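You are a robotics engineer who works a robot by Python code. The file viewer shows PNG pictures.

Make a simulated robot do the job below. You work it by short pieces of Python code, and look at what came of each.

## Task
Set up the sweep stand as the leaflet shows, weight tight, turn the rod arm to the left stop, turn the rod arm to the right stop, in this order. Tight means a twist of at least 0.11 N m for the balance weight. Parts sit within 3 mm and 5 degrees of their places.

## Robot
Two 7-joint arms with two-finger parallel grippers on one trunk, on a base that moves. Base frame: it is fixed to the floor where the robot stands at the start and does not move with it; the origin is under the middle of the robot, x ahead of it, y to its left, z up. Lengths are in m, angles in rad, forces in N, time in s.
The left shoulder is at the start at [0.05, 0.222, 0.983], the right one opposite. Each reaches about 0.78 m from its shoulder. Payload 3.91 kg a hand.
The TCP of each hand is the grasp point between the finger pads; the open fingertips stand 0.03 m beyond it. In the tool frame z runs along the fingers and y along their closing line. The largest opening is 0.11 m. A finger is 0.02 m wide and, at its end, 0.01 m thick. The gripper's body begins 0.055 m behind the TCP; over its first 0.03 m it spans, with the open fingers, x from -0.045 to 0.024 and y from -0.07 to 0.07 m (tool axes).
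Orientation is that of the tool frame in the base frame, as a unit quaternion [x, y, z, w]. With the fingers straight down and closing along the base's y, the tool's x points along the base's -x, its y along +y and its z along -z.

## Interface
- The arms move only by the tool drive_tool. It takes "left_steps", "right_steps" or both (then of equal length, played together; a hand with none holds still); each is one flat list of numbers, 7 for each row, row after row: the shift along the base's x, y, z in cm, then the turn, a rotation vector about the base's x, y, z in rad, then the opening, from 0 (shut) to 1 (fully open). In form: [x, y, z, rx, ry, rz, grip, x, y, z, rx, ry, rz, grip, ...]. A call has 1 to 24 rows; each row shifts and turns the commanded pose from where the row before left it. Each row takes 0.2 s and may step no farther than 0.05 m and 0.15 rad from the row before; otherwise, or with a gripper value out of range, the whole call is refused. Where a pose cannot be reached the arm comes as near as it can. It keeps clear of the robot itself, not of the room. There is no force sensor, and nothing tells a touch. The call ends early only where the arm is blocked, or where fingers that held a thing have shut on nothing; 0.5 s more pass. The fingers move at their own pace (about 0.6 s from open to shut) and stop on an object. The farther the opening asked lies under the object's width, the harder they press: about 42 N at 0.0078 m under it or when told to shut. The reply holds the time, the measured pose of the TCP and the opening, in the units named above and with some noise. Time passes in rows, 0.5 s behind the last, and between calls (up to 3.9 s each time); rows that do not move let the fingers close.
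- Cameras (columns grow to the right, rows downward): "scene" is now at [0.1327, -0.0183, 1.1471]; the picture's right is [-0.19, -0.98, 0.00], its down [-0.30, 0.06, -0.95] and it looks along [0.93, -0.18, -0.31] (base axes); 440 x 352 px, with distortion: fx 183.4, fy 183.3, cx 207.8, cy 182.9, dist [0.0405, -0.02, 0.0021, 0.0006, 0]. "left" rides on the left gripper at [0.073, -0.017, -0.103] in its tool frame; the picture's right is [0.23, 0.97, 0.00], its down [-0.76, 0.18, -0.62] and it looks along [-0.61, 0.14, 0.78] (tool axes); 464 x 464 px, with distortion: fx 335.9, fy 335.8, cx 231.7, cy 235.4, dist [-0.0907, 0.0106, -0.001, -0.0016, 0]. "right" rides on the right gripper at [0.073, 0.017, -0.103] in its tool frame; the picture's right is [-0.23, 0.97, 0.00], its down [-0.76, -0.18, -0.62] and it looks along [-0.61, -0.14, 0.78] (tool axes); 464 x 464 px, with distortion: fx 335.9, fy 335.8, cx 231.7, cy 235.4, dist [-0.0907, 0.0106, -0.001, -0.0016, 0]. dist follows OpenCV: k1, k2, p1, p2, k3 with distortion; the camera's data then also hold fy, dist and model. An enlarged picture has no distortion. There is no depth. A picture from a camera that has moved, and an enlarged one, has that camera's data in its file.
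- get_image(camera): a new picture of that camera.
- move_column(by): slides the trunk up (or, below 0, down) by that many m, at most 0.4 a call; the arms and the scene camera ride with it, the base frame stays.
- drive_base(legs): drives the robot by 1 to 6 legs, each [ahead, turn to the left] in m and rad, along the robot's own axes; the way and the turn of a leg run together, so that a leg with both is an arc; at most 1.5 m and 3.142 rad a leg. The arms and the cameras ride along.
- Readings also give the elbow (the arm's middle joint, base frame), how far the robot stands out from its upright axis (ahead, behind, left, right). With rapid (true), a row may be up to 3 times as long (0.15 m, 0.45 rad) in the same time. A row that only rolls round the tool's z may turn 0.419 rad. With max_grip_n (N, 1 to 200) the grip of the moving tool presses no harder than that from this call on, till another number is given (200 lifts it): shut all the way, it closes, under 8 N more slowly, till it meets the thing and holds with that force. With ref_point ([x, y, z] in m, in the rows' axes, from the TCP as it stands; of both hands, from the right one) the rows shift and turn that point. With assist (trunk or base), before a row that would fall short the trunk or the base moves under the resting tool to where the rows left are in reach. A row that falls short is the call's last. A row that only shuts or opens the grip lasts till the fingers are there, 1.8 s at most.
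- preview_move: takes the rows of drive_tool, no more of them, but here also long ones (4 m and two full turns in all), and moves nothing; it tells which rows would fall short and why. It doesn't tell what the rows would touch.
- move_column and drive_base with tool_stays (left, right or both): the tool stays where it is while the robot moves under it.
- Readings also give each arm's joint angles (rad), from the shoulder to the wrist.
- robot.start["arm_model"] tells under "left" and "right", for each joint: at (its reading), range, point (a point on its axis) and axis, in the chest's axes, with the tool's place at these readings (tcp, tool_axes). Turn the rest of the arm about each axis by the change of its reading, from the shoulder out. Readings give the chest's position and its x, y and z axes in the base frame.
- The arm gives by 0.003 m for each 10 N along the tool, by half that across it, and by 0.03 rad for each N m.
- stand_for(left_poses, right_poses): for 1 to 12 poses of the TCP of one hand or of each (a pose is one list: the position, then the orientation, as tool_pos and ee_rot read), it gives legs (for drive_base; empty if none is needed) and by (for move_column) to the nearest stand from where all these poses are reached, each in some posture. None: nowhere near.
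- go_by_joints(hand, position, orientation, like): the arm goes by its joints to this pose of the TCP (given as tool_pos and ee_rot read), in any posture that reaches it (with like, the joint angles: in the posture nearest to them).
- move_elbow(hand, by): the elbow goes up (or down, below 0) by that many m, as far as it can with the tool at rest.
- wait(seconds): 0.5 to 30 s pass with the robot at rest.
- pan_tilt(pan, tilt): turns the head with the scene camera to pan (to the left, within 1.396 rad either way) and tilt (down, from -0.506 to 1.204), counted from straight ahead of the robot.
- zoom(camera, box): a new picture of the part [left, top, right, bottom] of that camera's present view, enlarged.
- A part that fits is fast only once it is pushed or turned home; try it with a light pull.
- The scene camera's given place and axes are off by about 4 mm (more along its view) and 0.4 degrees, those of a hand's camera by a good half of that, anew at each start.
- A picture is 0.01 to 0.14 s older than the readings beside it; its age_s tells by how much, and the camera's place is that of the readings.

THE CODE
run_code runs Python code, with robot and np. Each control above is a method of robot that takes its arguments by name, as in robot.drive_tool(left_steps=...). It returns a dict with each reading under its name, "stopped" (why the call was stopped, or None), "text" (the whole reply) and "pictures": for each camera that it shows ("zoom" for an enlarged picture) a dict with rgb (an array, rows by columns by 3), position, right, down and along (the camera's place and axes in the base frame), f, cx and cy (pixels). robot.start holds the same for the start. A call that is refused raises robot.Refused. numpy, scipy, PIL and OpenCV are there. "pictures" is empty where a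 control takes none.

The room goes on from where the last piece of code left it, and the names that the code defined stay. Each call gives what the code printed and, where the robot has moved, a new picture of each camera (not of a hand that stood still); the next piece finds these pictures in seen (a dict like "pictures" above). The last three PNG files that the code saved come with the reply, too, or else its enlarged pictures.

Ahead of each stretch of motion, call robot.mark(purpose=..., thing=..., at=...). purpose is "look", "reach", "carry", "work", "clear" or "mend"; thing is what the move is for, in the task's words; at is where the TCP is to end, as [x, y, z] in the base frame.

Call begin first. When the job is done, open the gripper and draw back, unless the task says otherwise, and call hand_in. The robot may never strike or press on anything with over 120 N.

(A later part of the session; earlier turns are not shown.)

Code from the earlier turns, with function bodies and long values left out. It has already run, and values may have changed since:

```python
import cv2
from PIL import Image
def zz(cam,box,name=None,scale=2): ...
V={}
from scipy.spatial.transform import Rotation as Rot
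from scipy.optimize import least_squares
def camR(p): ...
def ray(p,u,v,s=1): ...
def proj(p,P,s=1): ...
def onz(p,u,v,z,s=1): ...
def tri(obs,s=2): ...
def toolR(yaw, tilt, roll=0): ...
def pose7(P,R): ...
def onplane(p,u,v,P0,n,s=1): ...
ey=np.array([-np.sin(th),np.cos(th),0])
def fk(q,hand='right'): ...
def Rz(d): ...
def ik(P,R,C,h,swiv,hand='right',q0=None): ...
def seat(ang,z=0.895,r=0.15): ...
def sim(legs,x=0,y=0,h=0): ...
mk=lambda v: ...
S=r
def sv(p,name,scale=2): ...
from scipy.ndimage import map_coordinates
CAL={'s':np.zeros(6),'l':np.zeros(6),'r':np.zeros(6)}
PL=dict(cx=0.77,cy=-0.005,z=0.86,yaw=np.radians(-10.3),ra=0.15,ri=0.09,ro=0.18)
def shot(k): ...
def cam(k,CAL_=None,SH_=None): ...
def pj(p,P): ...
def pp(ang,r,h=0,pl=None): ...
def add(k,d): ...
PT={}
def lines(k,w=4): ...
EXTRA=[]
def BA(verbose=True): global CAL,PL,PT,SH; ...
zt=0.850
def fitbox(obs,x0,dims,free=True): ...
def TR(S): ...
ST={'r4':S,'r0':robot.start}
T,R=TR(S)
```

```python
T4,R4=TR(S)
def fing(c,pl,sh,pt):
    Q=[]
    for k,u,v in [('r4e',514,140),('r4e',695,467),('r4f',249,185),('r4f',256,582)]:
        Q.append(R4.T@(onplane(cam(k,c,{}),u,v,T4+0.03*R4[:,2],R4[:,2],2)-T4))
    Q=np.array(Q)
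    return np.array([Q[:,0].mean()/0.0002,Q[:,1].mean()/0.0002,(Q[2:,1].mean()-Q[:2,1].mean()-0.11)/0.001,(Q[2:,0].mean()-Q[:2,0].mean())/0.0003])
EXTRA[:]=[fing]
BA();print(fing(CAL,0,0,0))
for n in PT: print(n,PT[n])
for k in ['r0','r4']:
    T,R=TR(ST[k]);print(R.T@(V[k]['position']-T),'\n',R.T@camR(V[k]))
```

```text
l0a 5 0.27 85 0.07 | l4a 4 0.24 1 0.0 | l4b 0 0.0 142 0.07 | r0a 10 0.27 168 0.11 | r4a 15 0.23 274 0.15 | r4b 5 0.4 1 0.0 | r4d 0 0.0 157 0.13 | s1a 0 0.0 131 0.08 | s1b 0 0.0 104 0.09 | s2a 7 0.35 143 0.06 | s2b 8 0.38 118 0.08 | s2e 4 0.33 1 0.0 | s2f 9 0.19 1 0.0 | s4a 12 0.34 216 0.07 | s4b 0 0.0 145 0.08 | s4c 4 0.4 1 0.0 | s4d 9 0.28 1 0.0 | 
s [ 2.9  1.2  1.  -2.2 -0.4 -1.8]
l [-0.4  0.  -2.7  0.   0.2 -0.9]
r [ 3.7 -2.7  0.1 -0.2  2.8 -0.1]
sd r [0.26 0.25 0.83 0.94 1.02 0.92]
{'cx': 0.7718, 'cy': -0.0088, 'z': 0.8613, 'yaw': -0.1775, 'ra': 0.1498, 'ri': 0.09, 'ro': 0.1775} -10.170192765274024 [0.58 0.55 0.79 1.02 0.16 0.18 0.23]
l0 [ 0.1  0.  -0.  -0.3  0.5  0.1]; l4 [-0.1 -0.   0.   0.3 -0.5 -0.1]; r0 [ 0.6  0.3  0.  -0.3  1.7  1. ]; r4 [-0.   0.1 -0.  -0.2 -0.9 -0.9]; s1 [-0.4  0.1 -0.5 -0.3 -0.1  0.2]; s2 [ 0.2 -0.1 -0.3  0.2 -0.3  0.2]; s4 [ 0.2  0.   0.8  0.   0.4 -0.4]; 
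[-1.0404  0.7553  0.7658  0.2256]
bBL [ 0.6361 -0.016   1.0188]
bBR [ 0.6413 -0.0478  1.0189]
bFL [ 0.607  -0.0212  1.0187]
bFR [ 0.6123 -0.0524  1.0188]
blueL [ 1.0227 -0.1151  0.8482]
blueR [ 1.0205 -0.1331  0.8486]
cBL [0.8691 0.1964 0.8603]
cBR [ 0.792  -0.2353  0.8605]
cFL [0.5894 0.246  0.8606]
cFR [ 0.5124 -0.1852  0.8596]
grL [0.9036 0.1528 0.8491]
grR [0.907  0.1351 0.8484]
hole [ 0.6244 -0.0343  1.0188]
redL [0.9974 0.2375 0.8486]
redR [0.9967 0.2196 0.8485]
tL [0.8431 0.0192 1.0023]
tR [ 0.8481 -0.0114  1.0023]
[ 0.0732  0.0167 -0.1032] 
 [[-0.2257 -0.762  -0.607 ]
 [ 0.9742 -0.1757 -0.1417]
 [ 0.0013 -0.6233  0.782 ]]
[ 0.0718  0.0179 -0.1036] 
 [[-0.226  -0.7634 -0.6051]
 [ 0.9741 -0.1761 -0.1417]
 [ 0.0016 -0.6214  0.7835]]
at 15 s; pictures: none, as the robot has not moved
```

```python
az=np.radians(13.08);el=np.arcsin(0.6228)
Mc=np.array([[-np.sin(az),np.cos(az),0],[-np.cos(el)*np.cos(az),-np.cos(el)*np.sin(az),-np.sin(el)],[-np.sin(el)*np.cos(az),-np.sin(el)*np.sin(az),np.cos(el)]]).T
tc=np.array([0.0731,0.0170,-0.1032])
def TRc(p):
    R=camR(p)@Mc.T; return p['position']-R@tc,R
T4,R4=TRc(V['r4']);print(T4,Rot.from_matrix(R4).as_quat(),TRc(V['r0'])[0],Rot.from_matrix(TRc(V['r0'])[1]).as_quat())
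BA();print(fing(CAL,0,0,0))
for n in ['grL','grR','hole']: print(n,PT[n])
from scipy.spatial.transform import Slerp
CMD=dict(P=T4.copy(),R=R4.copy(),g=1.0)
def plan(wps,v=0.035,w=0.13,start=None,smooth=2):
    # waypoints (P,R,grip[,step]) -> dense poses, corners rounded
    P,R,g=start or (CMD['P'],CMD['R'],CMD['g']);out=[(P,R,g)]
    for wp in wps:
        P2=np.array(wp[0],float);R2=R if wp[1] is None else wp[1];g2=g if wp[2] is None else wp[2];vv=wp[3] if len(wp)>3 else v
        rv=Rot.from_matrix(R2@R.T).as_rotvec();n=max(1,int(np.ceil(max(np.linalg.norm(P2-P)/vv,np.linalg.norm(rv)/w)-1e-6)))
        for i in range(1,n+1): out.append((P+(P2-P)*i/n,Rot.from_rotvec(rv*i/n).as_matrix()@R,g+(g2-g)*i/n))
        P,R,g=P2,R2,g2
    for _ in range(smooth):
        Ps=np.array([o[0] for o in out]);Q=Ps.copy();Q[1:-1]=0.25*Ps[:-2]+0.5*Ps[1:-1]+0.25*Ps[2:]
        out=[(Q[i],o[1],o[2]) for i,o in enumerate(out)]
    return out
def rows(out):
    r=[]
    for a,b in zip(out[:-1],out[1:]): r+=[*((b[0]-a[0])*100),*Rot.from_matrix(b[1]@a[1].T).as_rotvec(),min(1,max(0,b[2]))]
    return [float(x) for x in r]
def rep(r):
    T,R=TR(r);s=f"t={r['time_s']} stop={r['stopped']} T={T} open={r['right_opening']} q={r['right_joint angles']} E={r['right_elbow']} chest={r['chest position']}\n  read-cmd mm {np.round((T-CMD['P'])*1000,1)} mrad {np.round(Rot.from_matrix(R@CMD['R'].T).as_rotvec()*1000,1)}"
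    if 'right' in r['pictures']:
        T,R=TRc(r['pictures']['right']);s+=f" | cam-cmd mm {np.round((T-CMD['P'])*1000,1)} mrad {np.round(Rot.from_matrix(R@CMD['R'].T).as_rotvec()*1000,1)}"
    print(s)
def run(out,**kw):
    global S
    n=len(out)-1;k=int(np.ceil(n/24));idx=np.linspace(0,n,k+1).round().astype(int)
    for a,b in zip(idx[:-1],idx[1:]):
        S=robot.drive_tool(right_steps=rows(out[a:b+1]),**kw)
        CMD.update(P=out[b][0].copy(),R=out[b][1].copy(),g=out[b][2]);rep(S)
        if S['stopped']: print(S['text']); raise RuntimeError('stopped')
    return S
def prev(out):
    n=len(out)-1;idx=np.unique(np.linspace(0,n,min(n,24)+1).round().astype(int))
    print(n,'rows:',robot.preview_move(right_steps=rows([out[i] for i in idx]))['text'])
print(np.degrees(np.arctan2(R4[1,0],R4[0,0])))
```

```text
[0.614  0.0025 1.4382] [ 0.0898  0.996   0.0005 -0.0001] [ 0.3204 -0.1164  1.2079] [ 0.0007  1.     -0.0007  0.0002]
l0a 5 0.27 85 0.07 | l4a 4 0.23 1 0.0 | l4b 0 0.0 142 0.07 | r0a 10 0.27 168 0.09 | r4a 15 0.23 274 0.15 | r4b 5 0.39 1 0.0 | r4d 0 0.0 157 0.14 | s1a 0 0.0 131 0.08 | s1b 0 0.0 104 0.09 | s2a 7 0.35 143 0.06 | s2b 8 0.38 118 0.09 | s2e 4 0.32 1 0.0 | s2f 9 0.19 1 0.0 | s4a 12 0.34 216 0.07 | s4b 0 0.0 145 0.07 | s4c 4 0.39 1 0.0 | s4d 9 0.27 1 0.0 | 
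s [ 2.5  0.8  1.3 -2.3 -0.5 -1.8]
l [-0.   0.6 -2.4  0.   0.4 -0.9]
r [ 4.6 -1.9  0.2  0.1  2.6 -0.3]
sd r [0.26 0.25 0.83 0.94 1.02 0.92]
{'cx': 0.7725, 'cy': -0.0083, 'z': 0.8613, 'yaw': -0.1774, 'ra': 0.1498, 'ri': 0.0901, 'ro': 0.1775} -10.165864912459016 [0.58 0.55 0.79 1.02 0.16 0.18 0.23]
l0 [ 0.1  0.  -0.  -0.2  0.4  0.1]; l4 [-0.1 -0.  -0.   0.3 -0.4 -0.1]; r0 [ 0.4  0.2 -0.  -0.2  1.5  1. ]; r4 [-0.1  0.   0.  -0.1 -1.  -0.9]; s1 [-0.2  0.1 -0.3 -0.3  0.   0.2]; s2 [ 0.2 -0.1 -0.3  0.1 -0.3  0.2]; s4 [ 0.1  0.   0.6  0.1  0.3 -0.4]; 
[-0.6818  0.481   0.8252 -0.0694]
grL [0.9043 0.1533 0.8491]
grR [0.9077 0.1357 0.8485]
hole [ 0.625  -0.0339  1.0188]
169.6907578525797
at 15 s; pictures: none, as the robot has not moved
```

```python
zt=0.8488
C=np.array(S['chest position']);h=np.degrees(np.arctan2(S['chest axes'][0][1],S['chest axes'][0][0]))
G=np.array([0.9315,0.1487,zt]);gy=9.3
Rg=toolR(gy,45);Pg=G+Rz(gy)@[-0.010,0,0.0325]
q0=np.array(S['right_joint angles'])
for nm,P,R in [('pre',Pg+Rz(gy)@[-0.03,0,0.07],Rg),('grasp',Pg,Rg),('pl',pp(0,0.16,0.0325),toolR(-10.2,45)),('plhi',pp(0,0.16,0.06),toolR(-10.2,45))]:
  for sw in [-30,-10,10,30]:
    q,e,E,d=ik(P,R,C,h,sw,q0=[1.3,0.1,-1.9,1.2,0.7,-0.8,-1.8]);print(nm,sw,np.round(q,2),round(e,4),E,round(d,3))
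q1=ik(Pg+Rz(gy)@[-0.03,0,0.07],Rg,C,h,15,q0=[1.3,0.1,-1.9,1.2,0.7,-0.8,-1.8])[0]
for s in np.linspace(0,1,11):
    p,r,J=fk(q0+(q1-q0)*s);print(round(s,1),Rz(h)@p+C,Rz(h)@J[5]+C,Rz(h)@r[:,1],Rz(h)@r[:,0])
```

```text
pre -30 [ 1.04  0.09 -1.26  1.35  0.4  -1.14 -2.23] 0.0 [ 0.5829 -0.1071  1.0667] 0.483
pre -10 [ 1.25  0.12 -1.56  1.35  0.57 -1.04 -2.01] 0.0 [ 0.6036 -0.1201  1.1193] 0.483
pre 10 [ 1.47  0.09 -1.86  1.35  0.72 -0.91 -1.8 ] 0.0 [ 0.6177 -0.1144  1.1753] 0.483
pre 30 [ 1.66 -0.   -2.15  1.35  0.85 -0.75 -1.59] 0.0 [ 0.6234 -0.0907  1.2279] 0.483
grasp -30 [ 0.99 -0.03 -1.31  1.    0.36 -0.89 -2.26] 0.0 [ 0.5806 -0.0705  1.0546] 0.533
grasp -10 [ 1.16 -0.01 -1.61  1.    0.53 -0.82 -2.06] 0.0 [ 0.5998 -0.0788  1.092 ] 0.533
grasp 10 [ 1.32 -0.05 -1.92  1.    0.69 -0.72 -1.86] 0.0 [ 0.6145 -0.073   1.1318] 0.533
grasp 30 [ 1.47 -0.12 -2.21  1.    0.84 -0.6  -1.66] 0.0 [ 0.623  -0.054   1.1692] 0.533
pl -30 [ 0.69  0.65 -1.63  2.36 -0.13 -1.72 -1.54] 0.0 [ 0.455  -0.2435  1.0195] 0.26
pl -10 [ 1.07  0.57 -1.99  2.36  0.05 -1.73 -1.21] 0.0 [ 0.523  -0.2374  1.0801] 0.26
pl 10 [ 1.37  0.4  -2.28  2.36  0.21 -1.69 -0.89] 0.0 [ 0.5776 -0.2028  1.1446] 0.26
pl 30 [ 1.6   0.17 -2.49  2.36  0.36 -1.6  -0.57] 0.0 [ 0.6123 -0.1439  1.2052] 0.26
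plhi -30 [ 0.73  0.64 -1.59  2.43 -0.07 -1.79 -1.57] 0.0 [ 0.4634 -0.2426  1.0245] 0.241
plhi -10 [ 1.11  0.57 -1.94  2.43  0.12 -1.79 -1.23] 0.0 [ 0.5282 -0.2392  1.0909] 0.241
plhi 10 [ 1.43  0.41 -2.23  2.43  0.29 -1.72 -0.9 ] 0.0 [ 0.5791 -0.2069  1.1616] 0.241
plhi 30 [ 1.68  0.19 -2.44  2.43  0.43 -1.6  -0.59] 0.0 [ 0.61   -0.1498  1.2279] 0.241
0.0 [0.6134 0.0017 1.4376] [0.6134 0.0016 1.6276] [0.179  0.9838 0.0006] [-0.9838  0.179   0.0007]
0.1 [0.667  0.058  1.4006] [0.6635 0.0086 1.584 ] [0.1877 0.9474 0.2591] [-0.9821  0.186   0.0315]
0.2 [0.7123 0.1137 1.3716] [0.7065 0.0166 1.5348] [0.26   0.8257 0.5007] [-0.9652  0.2383  0.1081]
0.3 [0.7546 0.1619 1.3492] [0.7419 0.0257 1.4811] [0.3889 0.6216 0.68  ] [-0.9189  0.3152  0.2374]
0.4 [0.7981 0.1974 1.3282] [0.769  0.0359 1.4241] [0.5466 0.3525 0.7596] [-0.8234  0.3915  0.4108]
0.5 [0.8434 0.2173 1.301 ] [0.7878 0.0474 1.3652] [0.6894 0.0469 0.7229] [-0.6626  0.4442  0.6031]
0.6 [0.8872 0.2215 1.2602] [0.798  0.0599 1.3056] [ 0.7697 -0.2612  0.5826] [-0.4331  0.4569  0.777 ]
0.7 [0.9219 0.212  1.2015] [0.7999 0.0736 1.2467] [ 0.7516 -0.5388  0.3805] [-0.1491  0.4232  0.8937]
0.8 [0.9389 0.1928 1.1255] [0.7937 0.0884 1.1897] [ 0.625  -0.7602  0.1772] [0.1594 0.3465 0.9244]
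0.9 [0.9302 0.1682 1.0385] [0.78   0.1041 1.1357] [ 0.4116 -0.9107  0.0353] [0.4537 0.2383 0.8587]
1.0 [0.892  0.1422 0.9513] [0.7595 0.1205 1.0857] [ 0.1616 -0.9869 -0.    ] [0.6978 0.1143 0.7071]
at 15 s; pictures: none, as the robot has not moved
```

```python
Pp=Pg+Rz(gy)@[-0.04,0,0.13]
q1=ik(Pp,Rg,C,h,15,q0=[1.3,0.1,-1.9,1.2,0.7,-0.8,-1.8])[0]
robot.mark(purpose='reach',thing='green gate',at=[float(x) for x in Pg])
S=robot.go_by_joints(hand='right',position=[float(x) for x in Pp],orientation=pose7(Pp,Rg)[3:],like=[float(x) for x in q1])
CMD.update(P=Pp.copy(),R=Rg.copy());rep(S)
```

```text
t=18.9 stop=None T=[0.8817 0.14   1.0121] open=0.11 q=[1.618, 0.131, -1.85, 1.473, 0.857, -0.97, -1.808] E=[0.618, -0.1272, 1.2218] chest=[0.3181, 0.1731, 1.2122]
  read-cmd mm [-0.5 -0.6  0.8] mrad [0.7 2.8 2.8]
at 19 s; pictures: scene, right
```

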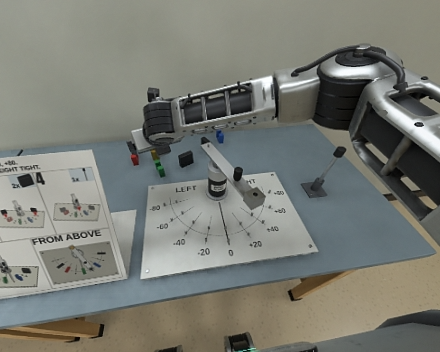

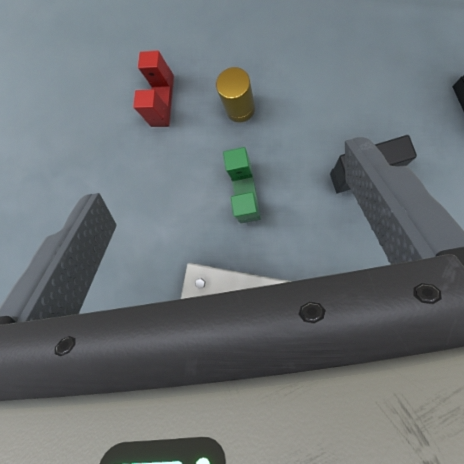

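```python
V['r5']=seen['right'];V['s5']=seen['scene']
print(TRc(V['r5'])[0]-CMD['P'],Rot.from_matrix(TRc(V['r5'])[1]@CMD['R'].T).as_rotvec())
V['r5a']=zz('right',[90,40,350,300],'a.png')
V['l5a']=zz('left',[20,0,280,260],'b.png')
V['s5a']=zz('scene',[110,80,230,180],'c.png')
```

```text
[-0.0001 -0.0004  0.0007] [0.0001 0.004  0.0022]
at 19 s; pictures: a.png, b.png, c.png
```

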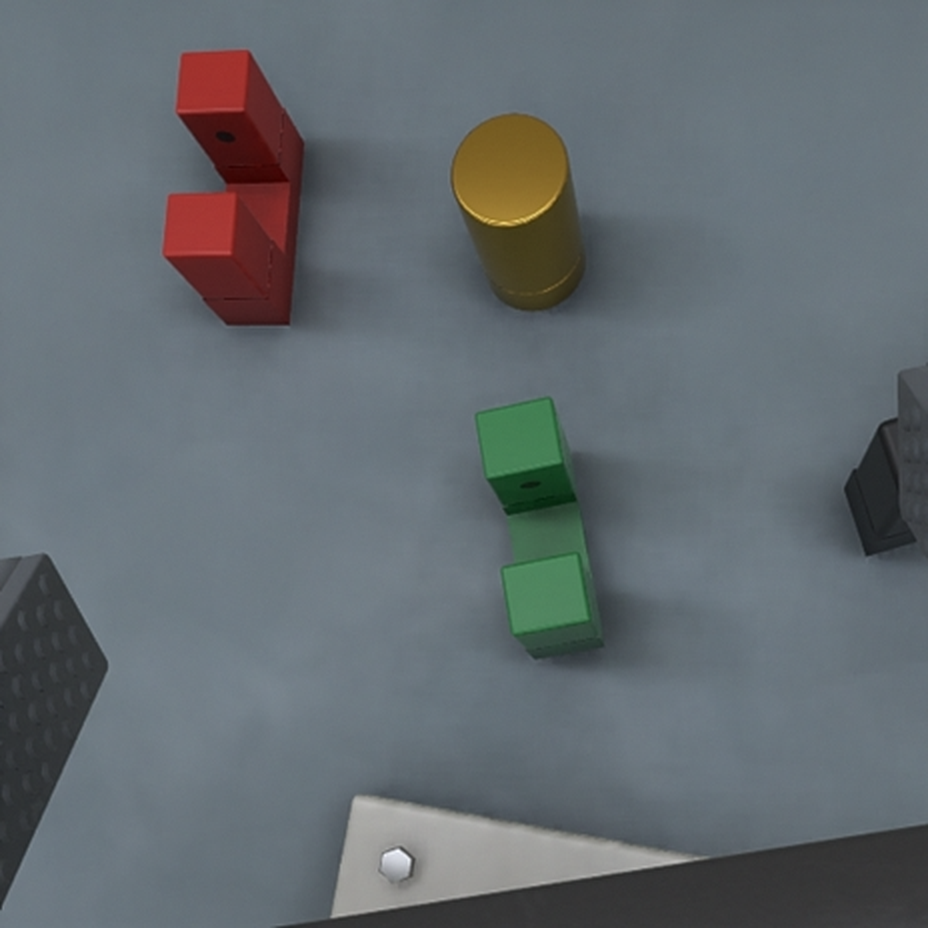

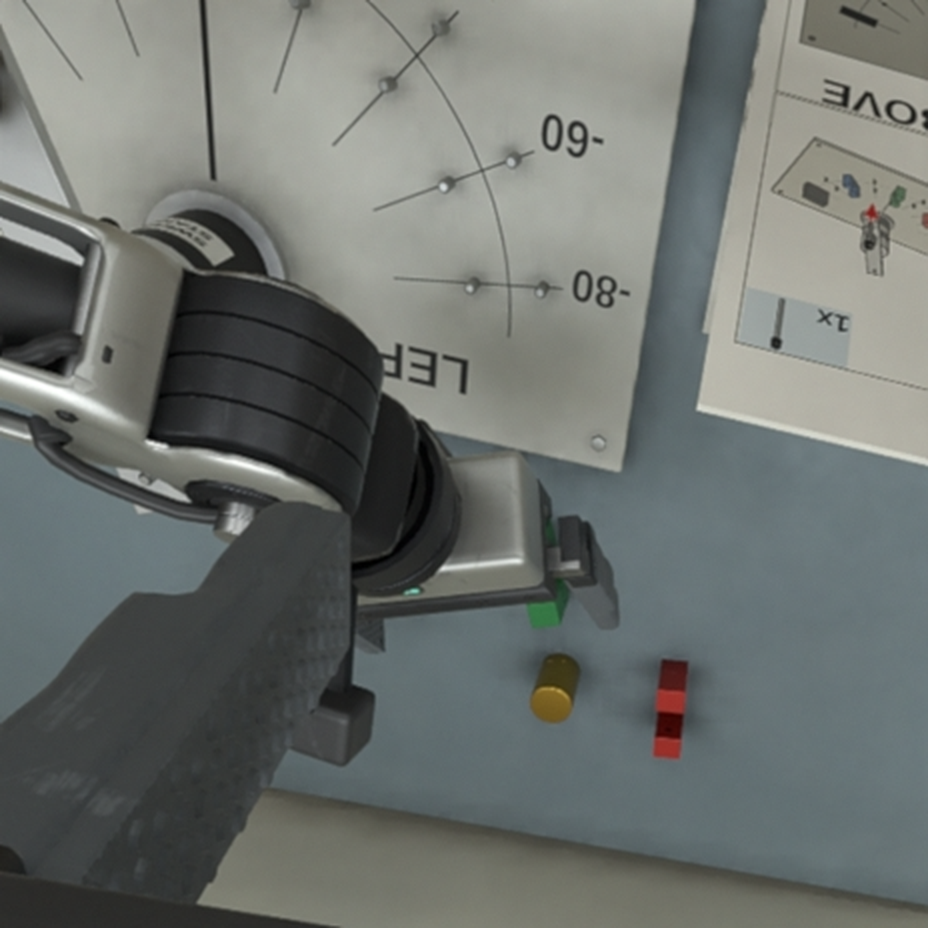

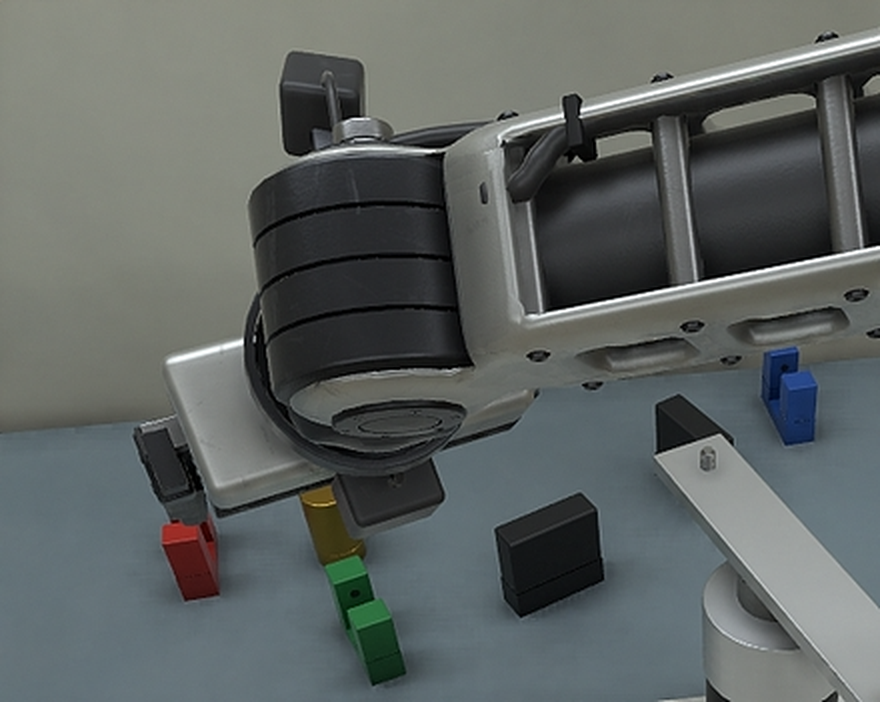

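```python
add('r5a',{'grR':(603,646),'grL':(534,659),'redL':(226,324),'redR':(290,324),'wtop':(510,170)})
add('l4a',{'wtop':(306,659)});add('s4c',{'wtop':(372,239)});add('s2e',{'wtop':(460,235)})
lines('l5a');BA()
for n in ['grL','grR','redL','redR','wtop','hole']: print(n,PT[n])
print('green',fitbox([('r5a',(-1,-1,0),603,646),('r5a',(-1,1,0),534,659),('r5a',(1,1,1),475,412),('r5a',(1,-1,1),552,396),('r5a',(-1,1,1),511,635),('r5a',(-1,-1,1),591,622)],[0.93,0.15,10],[.052,.018,.04],False))
print('red',fitbox([('r5a',(-1,-1,0),290,324),('r5a',(-1,1,0),226,324),('r5a',(1,1,1),181,52),('r5a',(1,-1,1),249,49),('r5a',(-1,1,1),163,256),('r5a',(-1,-1,1),234,255)],[1.03,0.23,0],[.052,.018,.04],False))
ARM=20.3
def obst():
    o={'knob':(pp(ARM,0.085,0)+[0,0,1]*np.linspace(0.14,0.166,4)[:,None],0.012),'block':(pp(ARM,0.15,0.143)[None],0.025),
       'bar':(pp(ARM,np.linspace(-0.065,0.14,22),0.135),0.018),
       'leaf':(np.array([np.array([0.618,0.288,0.85])*(1-s)+np.array([0.777,0.264,1.115])*s+ey*t for s in np.linspace(0,1,20) for t in np.linspace(0,0.3,12)]),0.003)}
    return o
def segd(P,a,b):
    s=np.clip((P-a)@(b-a)/((b-a)@(b-a)+1e-12),0,1);return np.linalg.norm(P-a-s[:,None]*(b-a),axis=1).min()
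def boxd(P,T,R,lo,hi):
    q=(P-T)@R;return np.linalg.norm(np.maximum(0,np.maximum(np.array(lo)-q,q-np.array(hi))),axis=1).min()
def clear(T,R,E,n=3):
    W=T-0.19*R[:,2];res=[]
    for k,(P,r) in obst().items():
        for nm,d in [('fore',segd(P,E,W)-0.043),('elbow',segd(P,E,E)-0.065),('wrist',segd(P,W,W)-0.053),('neck',segd(P,W,T-0.125*R[:,2])-0.04),('body',boxd(P,T,R,[-.024,-.07,-.11],[.024,.07,-.055])),('cam',segd(P,T+R@[.081,.019,-.113],T+R@[.03,.007,-.12])-0.024),('fing',boxd(P,T,R,[-.01,-.04,-.055],[.01,.04,.03]))]:
            res.append((round(float(d-r),3),k,nm))
    return sorted(res)[:n]
for nm,P,R in [('now',Pp,Rg),('grasp',Pg,Rg),('pl',pp(0,0.16,0.0325),toolR(-10.2,45)),('plhi',pp(0,0.16,0.06),toolR(-10.2,45))]:
  for sw in [10,30,45]:
    q,e,E,d=ik(P,R,C,h,sw,q0=[1.3,0.1,-1.9,1.2,0.7,-0.8,-1.8]);print(nm,sw,np.round(q,2),round(e,4),E,clear(P,R,E))
```

```text
l0a 5 0.27 85 0.07 | l4a 5 0.32 1 0.0 | l4b 0 0.0 142 0.07 | l5a 0 0.0 128 0.05 | r0a 10 0.27 168 0.1 | r4a 15 0.23 274 0.15 | r4b 5 0.39 1 0.0 | r4d 0 0.0 157 0.13 | r5a 5 0.24 1 0.0 | s1a 0 0.0 131 0.08 | s1b 0 0.0 104 0.09 | s2a 7 0.35 143 0.06 | s2b 8 0.39 118 0.09 | s2e 5 0.34 1 0.0 | s2f 9 0.19 1 0.0 | s4a 12 0.34 216 0.07 | s4b 0 0.0 145 0.06 | s4c 5 0.36 1 0.0 | s4d 9 0.27 1 0.0 | 
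s [ 2.5  0.7  1.4 -2.3 -0.9 -2. ]
l [-0.1  0.9 -2.6  0.3  0.9 -1. ]
r [ 4.6 -1.9  0.3 -0.1  3.  -0.5]
sd r [0.26 0.24 0.78 0.84 0.82 0.78]
{'cx': 0.7728, 'cy': -0.0081, 'z': 0.8613, 'yaw': -0.1771, 'ra': 0.1499, 'ri': 0.0901, 'ro': 0.1776} -10.148444243358975 [0.38 0.29 0.76 0.74 0.12 0.17 0.19]
l0 [ 0.   0.   0.  -0.2  0.4  0.1]; l4 [-0.  -0.  -0.  -0.  -0.4  0.1]; l5 [-0.  -0.  -0.   0.3  0.  -0.3]; r0 [ 0.5  0.3 -0.  -0.2  1.4  1. ]; r4 [-0.   0.1 -0.1 -0.  -0.9 -0.9]; r5 [ 0.1  0.1  0.1 -0.2  0.2 -0. ]; s1 [-0.2  0.1 -0.3 -0.3  0.1  0.2]; s2 [ 0.2 -0.1 -0.3  0.1 -0.3  0.1]; s4 [ 0.1  0.   0.6  0.1  0.2 -0.4]; 
grL [0.9046 0.1536 0.8491]
grR [0.9078 0.136  0.8486]
redL [0.9987 0.2385 0.8486]
redR [0.9978 0.2205 0.8484]
wtop [1.0101 0.1532 0.8925]
hole [ 0.6252 -0.0337  1.0189]
green (array([0.9316, 0.1488, 9.1079]), np.float64(0.8))
red (array([ 1.0237,  0.2276, -3.3657]), np.float64(1.2))
now 10 [ 1.58  0.14 -1.8   1.47  0.82 -1.   -1.84] 0.0 [ 0.6165 -0.1293  1.2092] [(0.052, 'bar', 'body'), (0.069, 'leaf', 'body'), (0.082, 'bar', 'fing')]
now 30 [ 1.79  0.06 -2.08  1.47  0.96 -0.82 -1.65] 0.0 [ 0.6162 -0.1061  1.2679] [(0.052, 'bar', 'body'), (0.069, 'leaf', 'body'), (0.082, 'bar', 'fing')]
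now 45 [ 1.93 -0.04 -2.28  1.47  1.05 -0.67 -1.51] 0.0 [ 0.6102 -0.0773  1.3051] [(0.052, 'bar', 'body'), (0.069, 'leaf', 'body'), (0.082, 'bar', 'fing')]
grasp 10 [ 1.32 -0.05 -1.92  1.    0.69 -0.72 -1.86] 0.0 [ 0.6145 -0.073   1.1318] [(0.01, 'knob', 'fore'), (0.029, 'bar', 'fore'), (0.036, 'block', 'fore')]
grasp 30 [ 1.47 -0.12 -2.21  1.    0.84 -0.6  -1.66] 0.0 [ 0.623  -0.054   1.1692] [(0.034, 'knob', 'fore'), (0.045, 'bar', 'fore'), (0.057, 'bar', 'body')]
grasp 45 [ 1.56 -0.21 -2.43  1.    0.94 -0.5  -1.5 ] 0.0 [ 0.6246 -0.0323  1.1929] [(0.05, 'knob', 'fore'), (0.055, 'bar', 'fore'), (0.057, 'bar', 'body')]
pl 10 [ 1.37  0.4  -2.28  2.36  0.22 -1.69 -0.89] 0.0 [ 0.5777 -0.2026  1.1447] [(0.011, 'block', 'cam'), (0.027, 'bar', 'cam'), (0.043, 'block', 'body')]
pl 30 [ 1.6   0.17 -2.49  2.36  0.36 -1.59 -0.57] 0.0 [ 0.6123 -0.1438  1.2053] [(0.011, 'block', 'cam'), (0.027, 'bar', 'cam'), (0.043, 'block', 'body')]
pl 45 [ 1.69  0.04 -2.57  2.36  0.42 -1.54 -0.43] 0.0 [ 0.6204 -0.1089  1.2308] [(0.011, 'block', 'cam'), (0.027, 'bar', 'cam'), (0.043, 'block', 'body')]
plhi 10 [ 1.43  0.41 -2.23  2.43  0.29 -1.72 -0.9 ] 0.0 [ 0.5792 -0.2068  1.1616] [(0.024, 'block', 'body'), (0.027, 'block', 'cam'), (0.036, 'bar', 'body')]
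plhi 30 [ 1.68  0.19 -2.44  2.43  0.43 -1.6  -0.59] 0.0 [ 0.61   -0.1497  1.228 ] [(0.024, 'block', 'body'), (0.027, 'block', 'cam'), (0.036, 'bar', 'body')]
plhi 45 [ 1.82 -0.   -2.55  2.43  0.5  -1.49 -0.37] 0.0 [ 0.6176 -0.0946  1.2701] [(0.024, 'block', 'body'), (0.027, 'block', 'cam'), (0.036, 'bar', 'body')]
at 19 s; pictures: none, as the robot has not moved
```

```python
G=np.array([0.9316,0.1488,zt]);gy=9.1
Rg=toolR(gy,48);Pg=G+Rz(gy)@[-0.010,0,0.0315]
S=robot.move_elbow(hand='right',by=0.09);rep(S)
run(plan([(Pg+Rz(gy)@[-0.012,0,0.045],Rg,0.4)],v=0.025))
print(clear(*TR(S),np.array(S['right_elbow'])))
```

```text
t=20.3 stop=None T=[0.882  0.1399 1.0118] open=0.11 q=[1.962, -0.066, -2.32, 1.473, 1.073, -0.63, -1.485] E=[0.6112, -0.0694, 1.3092] chest=[0.3182, 0.1729, 1.2119]
  read-cmd mm [-0.2 -0.7  0.5] mrad [0.7 2.8 2.8]
t=21.5 stop=None T=[0.91   0.145  0.9249] open=0.0439 q=[1.581, -0.052, -2.189, 1.222, 0.74, -0.691, -1.513] E=[0.6248, -0.0783, 1.202] chest=[0.3181, 0.1731, 1.2117]
  read-cmd mm [ 0.1 -0.3 -0.4] mrad [ 1.6  1.2 -0.3]
[(0.041, 'bar', 'body'), (0.054, 'knob', 'fore'), (0.066, 'bar', 'fore')]
at 22 s; pictures: scene, right
```

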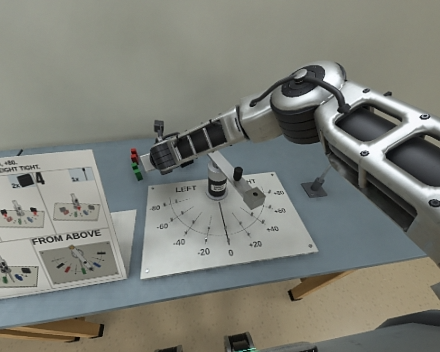

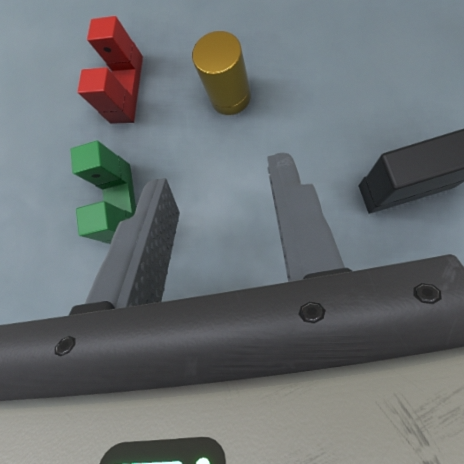

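```python
V['r6']=seen['right'];V['s6']=seen['scene']
V['r6a']=zz('right',[50,130,170,250],'a.png')
V['l6a']=zz('left',[140,110,250,220],'b.png')
V['s6a']=zz('scene',[110,130,180,190],'c.png')
```

```text
at 22 s; pictures: a.png, b.png, c.png
```

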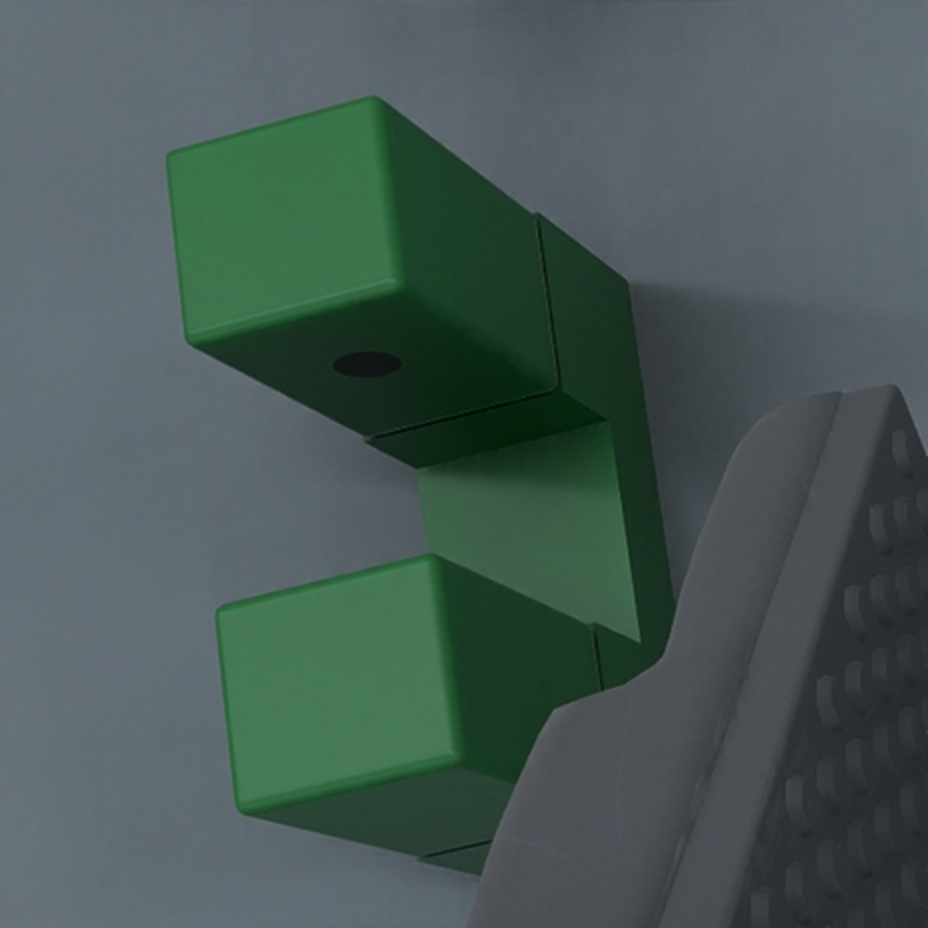

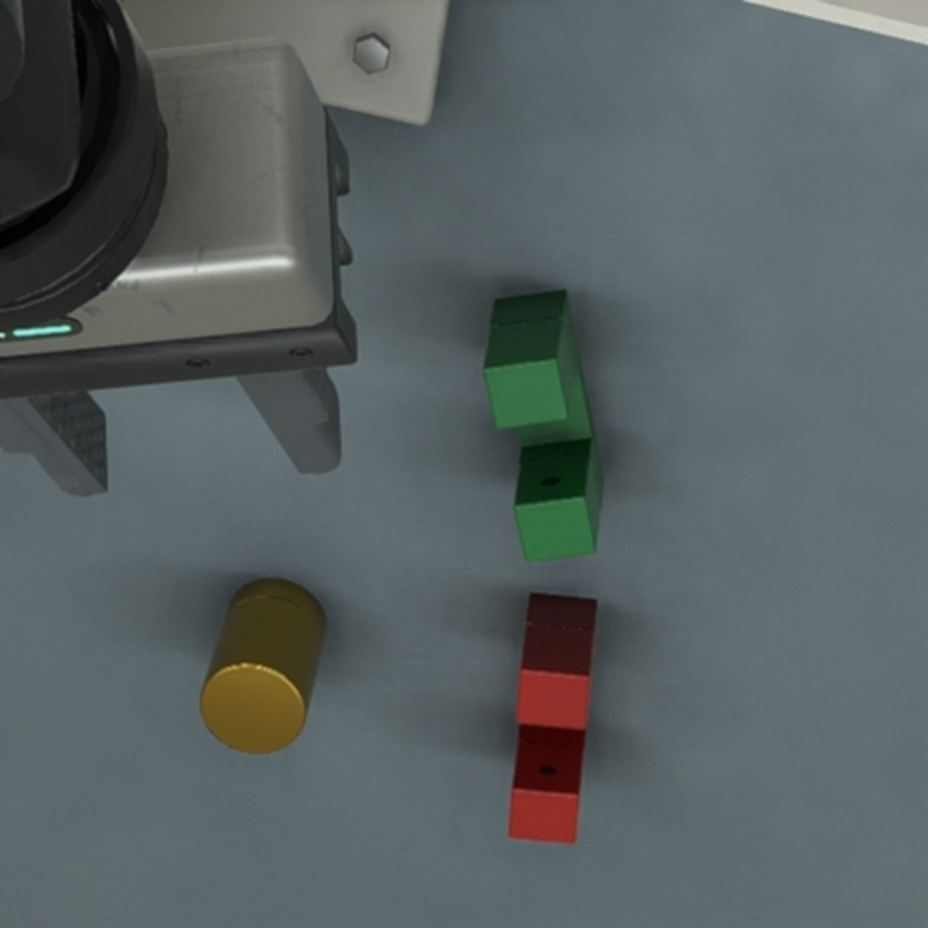

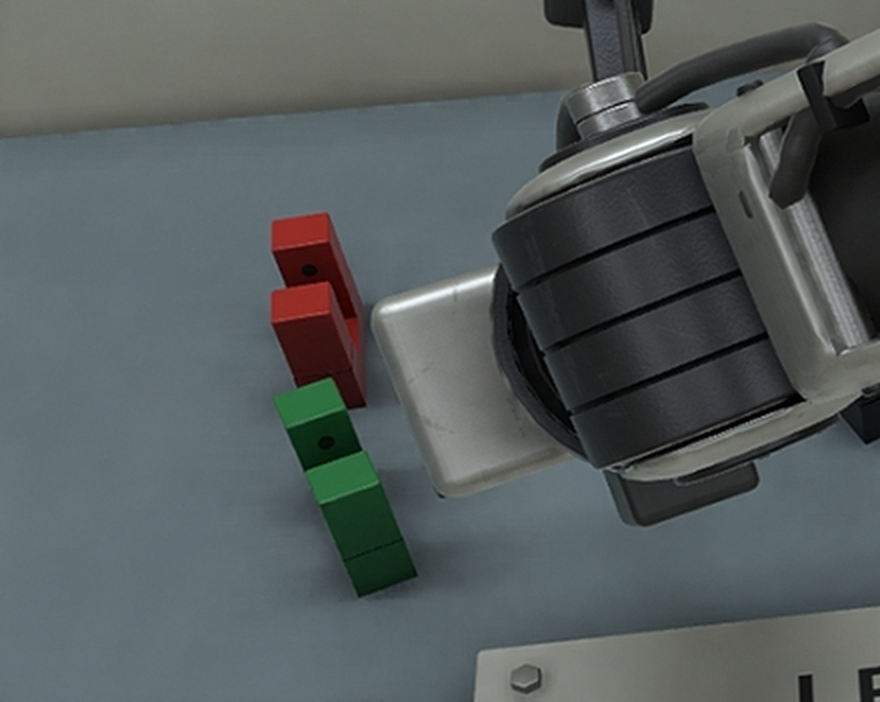

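```python
o1=[('r6a',(1,1,1),164,154),('r6a',(1,-1,1),378,92),('r6a',(1,-1,0),629,282),('r6a',(-1,1,1),237,814),('r6a',(-1,-1,1),457,760)]
o2=[('l6a',(-1,-1,0),495,298),('l6a',(-1,1,0),567,290),('l6a',(1,-1,1),525,561),('l6a',(1,1,1),595,552),('s6a',(-1,-1,0),417,575),('s6a',(-1,1,0),359,597),('s6a',(1,1,1),273,399),('s6a',(1,-1,1),333,377)]
print(fitbox(o1,[0.93,0.22,10],[.052,.018,.04],False),fitbox(o2,[0.93,0.22,10],[.052,.018,.04],False))
x=fitbox(o1+o2,[0.93,0.22,10],[.052,.018,.04],False)[0];print(x)
G=np.array([x[0],x[1],zt]);gy=x[2]
Rg=toolR(gy,48);Pg=G+Rz(gy)@[-0.010,0,0.0315]
for hh in [h,0,10]:
  for sw in [10,25,45]:
    q,e,E,d=ik(Pg,Rg,C,hh,sw,q0=[1.3,0.1,-1.9,1.2,0.7,-0.8,-1.8]);print(hh,sw,np.round(q,2),round(e,4),round(d,3),E,clear(Pg,Rg,E))
o=plan([(Pg+Rz(gy)@[-0.008,0,0.05],Rg,0.4),(Pg,Rg,0.4)],v=0.02);prev(o)
```

```text
(array([ 0.9401,  0.225 , 11.253 ]), np.float64(4.2)) (array([ 0.9396,  0.2261, 10.9663]), np.float64(1.6))
[ 0.94    0.2251 11.1903]
-10.235664173920535 10 [ 1.26 -0.31 -1.96  0.68  0.73 -0.65 -1.89] 0.0 0.565 [0.605  0.007  1.1207] [(0.035, 'block', 'elbow'), (0.045, 'leaf', 'wrist'), (0.051, 'bar', 'elbow')]
-10.235664173920535 25 [ 1.34 -0.36 -2.18  0.68  0.89 -0.58 -1.78] 0.0 0.565 [0.6083 0.0158 1.1389] [(0.045, 'leaf', 'wrist'), (0.055, 'block', 'elbow'), (0.055, 'leaf', 'fore')]
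-10.235664173920535 45 [ 1.4  -0.4  -2.36  0.68  1.02 -0.52 -1.7 ] 0.0001 0.565 [0.6088 0.0261 1.1527] [(0.045, 'leaf', 'wrist'), (0.054, 'leaf', 'fore'), (0.058, 'leaf', 'neck')]
0 10 [ 1.31 -0.01 -1.92  1.02  0.56 -0.8  -1.67] 0.0 0.53 [ 0.6534 -0.0271  1.1278] [(0.03, 'knob', 'elbow'), (0.032, 'knob', 'fore'), (0.037, 'block', 'elbow')]
0 25 [ 1.42 -0.07 -2.14  1.02  0.68 -0.72 -1.52] 0.0 0.53 [ 0.6589 -0.0126  1.1567] [(0.045, 'leaf', 'wrist'), (0.055, 'leaf', 'fore'), (0.056, 'knob', 'elbow')]
0 45 [ 1.55 -0.18 -2.43  1.02  0.82 -0.6  -1.31] 0.0 0.53 [0.6583 0.016  1.1897] [(0.045, 'leaf', 'wrist'), (0.055, 'leaf', 'fore'), (0.058, 'leaf', 'neck')]
10 10 [ 1.32  0.26 -1.9   1.27  0.47 -0.91 -1.54] 0.0 0.495 [ 0.6932 -0.0451  1.1323] [(0.03, 'knob', 'elbow'), (0.032, 'knob', 'fore'), (0.045, 'leaf', 'wrist')]
10 25 [ 1.46  0.19 -2.14  1.27  0.57 -0.84 -1.36] 0.0 0.495 [ 0.7007 -0.0261  1.1681] [(0.045, 'leaf', 'wrist'), (0.055, 'leaf', 'fore'), (0.058, 'leaf', 'neck')]
10 45 [ 1.61  0.06 -2.44  1.27  0.67 -0.71 -1.12] 0.0 0.495 [0.7004 0.0104 1.2089] [(0.045, 'leaf', 'wrist'), (0.055, 'leaf', 'fore'), (0.058, 'leaf', 'neck')]
7 rows: every row is in reach
at 22 s; pictures: scene
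```

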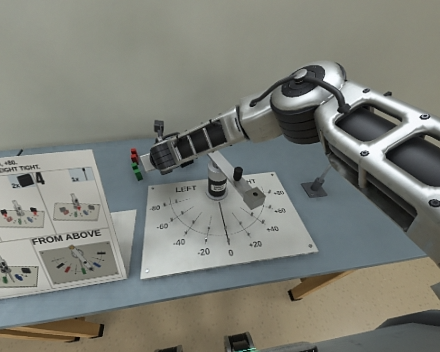

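```python
robot.mark(purpose='reach',thing='green gate',at=[float(x) for x in Pg])
run(plan([(CMD['P']+[0.002,0.015,0.006],None,0.4),(Pg+Rz(gy)@[-0.006,0,0.047],Rg,0.4)],v=0.025,smooth=0))
print(clear(*TR(S),np.array(S['right_elbow'])))
```

```text
t=22.8 stop=None T=[0.9233 0.2239 0.9254] open=0.0439 q=[1.447, -0.26, -2.037, 0.904, 0.841, -0.717, -1.787] E=[0.6203, -0.0113, 1.1687] chest=[0.3185, 0.1719, 1.2111]
  read-cmd mm [-1.   1.9 -1.9] mrad [-0.5  3.9  2. ]
[(0.025, 'leaf', 'wrist'), (0.035, 'leaf', 'fore'), (0.038, 'leaf', 'neck')]
at 23 s; pictures: scene, right
```

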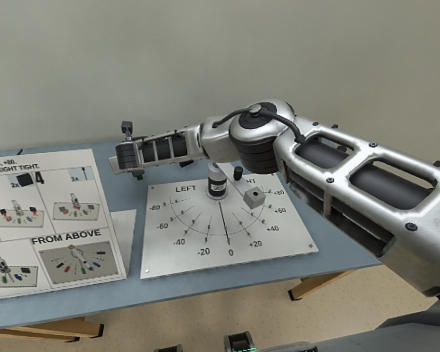

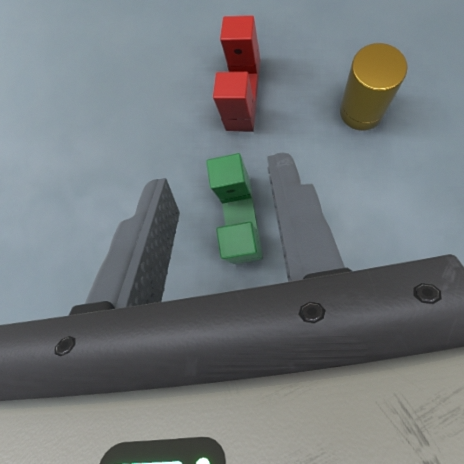

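```python
NS=[7]
def keep():
    n=NS[0];NS[0]+=1
    for c in ('right','scene'):
        V[c[0]+str(n)]=robot.get_image(camera=c)['pictures'][c]
    T,R=TRc(V['r%d'%n]);print('shot',n,'tool',T,'cam-cmd mm',np.round((T-CMD['P'])*1000,1),'mrad',np.round(Rot.from_matrix(R@CMD['R'].T).as_rotvec()*1000,1))
    return n
def zat(c,n,suf,P,half,name=None):
    k=c[0]+str(n)
    if k not in V: V[k]=robot.get_image(camera=c)['pictures'][c]
    p=cam(k);u=proj(p,P)[0];H,W=p['rgb'].shape[:2];hy=half*H/W
    u=np.clip(u,[half,hy],[W-half,H-hy])
    V[k+suf]=zz(c,[int(u[0]-half),int(u[1]-hy),int(u[0]+half),int(u[1]+hy)],name);return k+suf
GATE=[((-.026,-.009,0),(.026,.009,.008),0),((-.026,-.009,0),(-.010,.009,.0395),.0008),((.010,-.009,0),(.026,.009,.0395),.0008)]
STOP=[((-.026,-.009,0),(.026,.009,.016),0),((-.0255,-.0085,0.016),(.0255,.0085,.049),.0012)]
def hit(o,P,boxes,m=0.0):
    d=P-o;res=np.zeros(len(P),bool)
    for lo,hi,_ in boxes:
        t1=(np.array(lo)+m-o)/(d+1e-12);t2=(np.array(hi)-m-o)/(d+1e-12);a=np.minimum(t1,t2).max(1);b=np.maximum(t1,t2).min(1)
        res|=(a<b)&(a<0.995)&(b>0)
    return res
def edges(boxes,o):
    out=[]
    for lo,hi,rr in boxes:
        lo=np.array(lo);hi=np.array(hi)
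        for ax in range(3):
            b,c=[i for i in range(3) if i!=ax]
            for sb in(0,1):
                for sc in(0,1):
                    fb=(o[b]>hi[b]) if sb else (o[b]<lo[b]);fc=(o[c]>hi[c]) if sc else (o[c]<lo[c])
                    if fb==fc: continue
                    bottom=(c==2 and sc==0)
                    if bottom and lo[2]>0.001: continue
                    for t in np.arange(lo[ax]+.002,hi[ax]-.0015,.0015):
                        e=0 if (bottom or (ax==2 and t<0.016)) else rr*0.29
                        P=np.zeros(3);P[ax]=t;P[b]=hi[b]-e if sb else lo[b]+e;P[c]=hi[c]-e if sc else lo[c]+e
                        n=np.zeros(3);n[b]=2*sb-1;n[c]=2*sc-1
                        out.append(np.r_[P,np.eye(3)[ax],n])
    out=np.array(out);far=o+(out[:,:3]+out[:,6:]*0.0006-o)*3
    return out[~hit(o,far,boxes)]
def fingers(op):
    w=op/2;return [((-.0115,w-.0007,-.06),(.0115,w+.016,.031),0),((-.0115,-w-.016,-.06),(.0115,-w+.0007,.031),0),((-.025,-.072,-.11),(.025,.072,-.054),0)]
def fitedge(keys,boxes,P0,R0,free=(0,1,5),op=None,ws=(12,6,3),name='fit.png',prior=None):
    P=np.array(P0,float);R=R0.copy()
    for w in ws:
        M=[]
        for k in keys:
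            p=cam(k);im=cv2.GaussianBlur(p['rgb'].astype(np.float32),(0,0),0.7);H,W=im.shape[:2]
            E=edges(boxes,R.T@(p['position']-P));X=E[:,:3]@R.T+P
            if op is not None:
                T,Rt=TRc(V['r'+shot(k)[1:]]);m=~hit(Rt.T@(p['position']-T),(X-T)@Rt,fingers(op));E=E[m];X=X[m]
            if not len(E): continue
            u=pj(p,X);d=pj(p,X+0.001*E[:,3:6]@R.T)-u;d/=np.linalg.norm(d,axis=1)[:,None];n=np.c_[-d[:,1],d[:,0]];s=np.arange(-w-1,w+1.01,.25);L=[]
            for i in range(len(E)):
                if not(w+2<u[i,0]<W-w-2 and w+2<u[i,1]<H-w-2): continue
                pr=np.mean([[map_coordinates(im[...,c],[u[i,1]+s*n[i,1]+e*d[i,1],u[i,0]+s*n[i,0]+e*d[i,0]],order=1) for c in range(3)] for e in(-1.5,0,1.5)],0)
                df=pr[:,8:]-pr[:,:-8];g=np.sqrt((df**2).sum(0)+6*((df-df.mean(0))**2).sum(0));j=np.argmax(g)
                if g[j]<14 or j<2 or j>len(g)-3: continue
                m=(abs(np.arange(len(g))-j)<=6);wt=np.clip(g[m]-0.6*g[j],0,None);L.append(np.r_[E[i,:3],u[i]+n[i]*(wt*s[4:-4][m]).sum()/wt.sum(),n[i]])
            if L: M.append((k,p,np.array(L)))
        def ap(x):
            v=np.zeros(6);v[list(free)]=x;return P+R@v[:3],R@Rot.from_rotvec(v[3:]).as_matrix()
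        def f(x):
            P2,R2=ap(x);r=[((pj(p,L[:,:3]@R2.T+P2)-L[:,3:5])*L[:,5:]).sum(1) for k,p,L in M]
            if prior is not None: r.append(np.r_[R0.T@(P2-P0),Rot.from_matrix(R0.T@R2).as_rotvec()]/prior*0.5)
            return np.concatenate(r)
        so=least_squares(f,np.zeros(len(free)),loss='cauchy',f_scale=max(0.7,w/5),x_scale=1e-3);P,R=ap(so.x)
    print('fit',P,'rpy',np.round(Rot.from_matrix(R).as_euler('xyz',degrees=True),2),'n',[len(L) for *_,L in M],'med',np.round(np.median(abs(so.fun)),2))
    if name:
        ims=[]
        for k,p,L in M:
            sc=1.5;im=cv2.resize(p['rgb'],None,fx=sc,fy=sc,interpolation=cv2.INTER_CUBIC)
            E=edges(boxes,R.T@(p['position']-P))
            for q in proj(p,E[:,:3]@R.T+P,sc): cv2.circle(im,(int(round(q[0])),int(round(q[1]))),1,(255,255,0),-1)
            ims.append(np.pad(im,((0,696-im.shape[0]),(0,0),(0,0))))
        Image.fromarray(np.hstack(ims)).save(name)
    return P,R
n=keep();k=zat('right',n,'a',G+[0,0,.03],75)
G,RG=fitedge([k,'r6a'],GATE,G,Rz(gy),free=(0,1,2,5),op=0.044)
T,R=TRc(V[k]);print(RG.T@(T-G))
```

```text
shot 7 tool [0.9227 0.2236 0.9258] cam-cmd mm [-1.6  1.5 -1.5] mrad [-0.1  5.8  1. ]
fit [0.9409 0.2265 0.8474] rpy [ 0.    0.   11.17] n [145, 117] med 0.73
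[-0.0184  0.0007  0.0784]
at 23 s; pictures: fit.png
```

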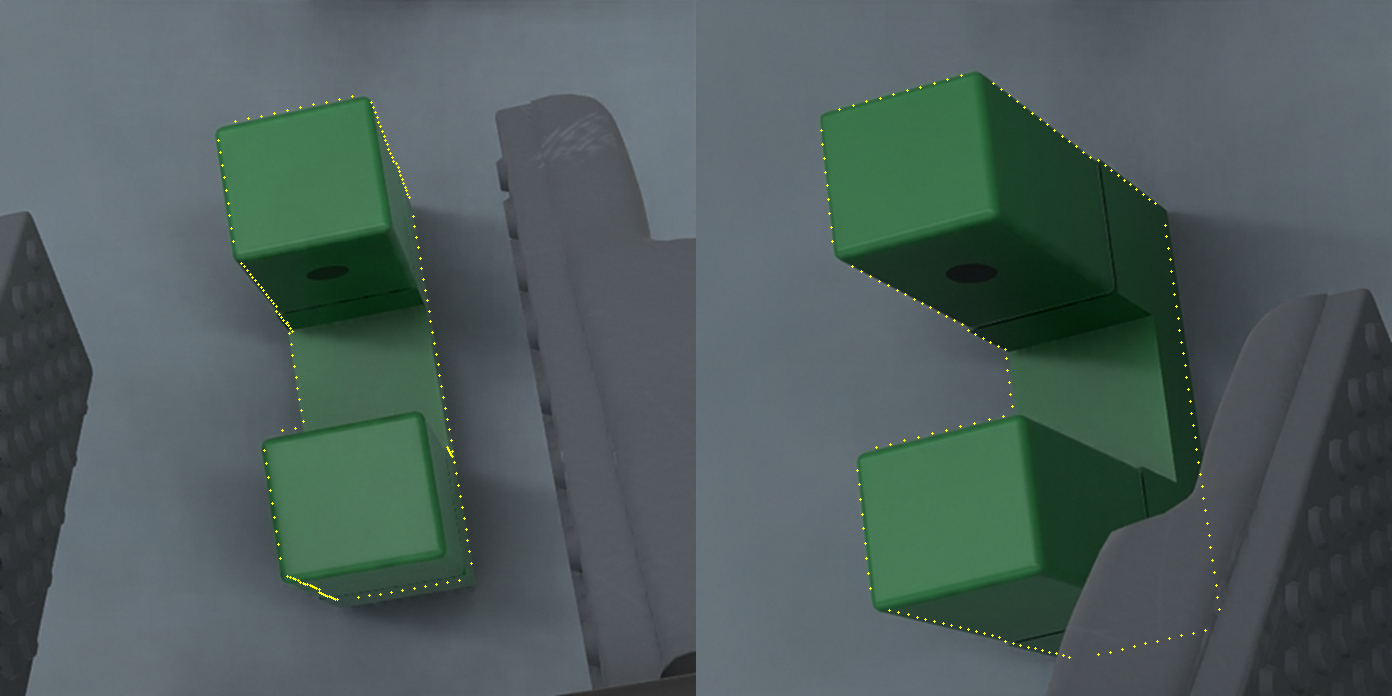

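```python
def mkgate(L,W,a,b,w,H,fl=.008): return [((-L,-W,0),(L,W,fl),0),((-L,-W,0),(-.010,W,.015),0),((.010,-W,0),(L,W,.015),0),((-b,-w,0.015),(-a,w,H),.001),((a,-w,0.015),(b,w,H),.001)]
for a in [(.026,.009,.010,.026,.009,.039),(.026,.009,.0102,.0258,.0088,.039),(.026,.009,.0103,.0257,.0087,.040),(.026,.009,.010,.026,.009,.038),(.026,.009,.010,.026,.009,.038,.007),(.026,.009,.0102,.0258,.0088,.039,.007)]:
    print(a)
    for kk in ([k],['r6a']): fitedge(kk,mkgate(*a),G,RG,free=(0,1,2,5),op=0.044,name=None)
```

```text
(0.026, 0.009, 0.01, 0.026, 0.009, 0.039)
fit [0.9399 0.2261 0.8502] rpy [ 0.    0.   11.21] n [184] med 0.25
fit [0.9403 0.2254 0.8496] rpy [ 0.    0.   11.17] n [112] med 0.17
(0.026, 0.009, 0.0102, 0.0258, 0.0088, 0.039)
fit [0.9397 0.2261 0.851 ] rpy [ 0.    0.   11.31] n [177] med 0.63
fit [0.9397 0.2244 0.8511] rpy [ 0.    0.   11.15] n [106] med 0.54
(0.026, 0.009, 0.0103, 0.0257, 0.0087, 0.04)
fit [0.9398 0.2261 0.85  ] rpy [ 0.    0.   11.26] n [175] med 0.44
fit [0.9396 0.2243 0.8504] rpy [ 0.    0.   11.32] n [106] med 0.27
(0.026, 0.009, 0.01, 0.026, 0.009, 0.038)
fit [0.9398 0.226  0.8513] rpy [ 0.    0.   11.27] n [180] med 0.35
fit [0.9403 0.2254 0.8506] rpy [ 0.    0.   11.19] n [94] med 0.16
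(0.026, 0.009, 0.01, 0.026, 0.009, 0.038, 0.007)
fit [0.9398 0.226  0.8513] rpy [ 0.    0.   11.27] n [180] med 0.35
fit [0.9403 0.2254 0.8506] rpy [ 0.    0.   11.19] n [94] med 0.16
(0.026, 0.009, 0.0102, 0.0258, 0.0088, 0.039, 0.007)
fit [0.9397 0.2261 0.851 ] rpy [ 0.    0.   11.31] n [175] med 0.53
fit [0.9397 0.2244 0.8511] rpy [ 0.    0.   11.15] n [113] med 0.5
at 23 s; pictures: none, as the robot has not moved
```

```python
GATE=mkgate(.026,.009,.010,.026,.009,.040);zt=0.849
G=np.array([0.940,0.2259,zt]);gy=11.2
Rg=toolR(gy,48);Pg=G+Rz(gy)@[-0.010,0,0.0315]+[0.0008,-0.0008,0.0008]
o=plan([(Pg+[-0.001,0,0.008],Rg,0.34),(Pg,Rg,0.3)],v=0.02,smooth=0)+[(Pg,Rg,0.3),(Pg,Rg,0.0)]
run(o);print(clear(*TR(S),np.array(S['right_elbow'])))
n=keep();k=zat('right',n,'a',G+[0,0,.03],95)
G1,RG1=fitedge([k],GATE,G,Rz(gy),free=(0,1,2,3,4,5),op=S['right_opening'],prior=[.003,.003,.001,.02,.02,.03])
```

```text
t=24.3 stop=None T=[0.9314 0.2234 0.881 ] open=0.0175 q=[1.286, -0.326, -2.016, 0.677, 0.77, -0.63, -1.862] E=[0.6078, 0.0103, 1.1268] chest=[0.3194, 0.1736, 1.2118]
  read-cmd mm [ 0.4  0.2 -0.3] mrad [-4.3 -2.8  1.9]
[(0.042, 'block', 'elbow'), (0.045, 'leaf', 'wrist'), (0.055, 'leaf', 'fore')]
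shot 8 tool [0.9309 0.2241 0.8805] cam-cmd mm [-0.1  1.  -0.8] mrad [-2.4 -2.5  2. ]
fit [0.9403 0.2258 0.8483] rpy [-0.61  0.28 10.86] n [54] med 0.16
at 24 s; pictures: scene, right, fit.png
```

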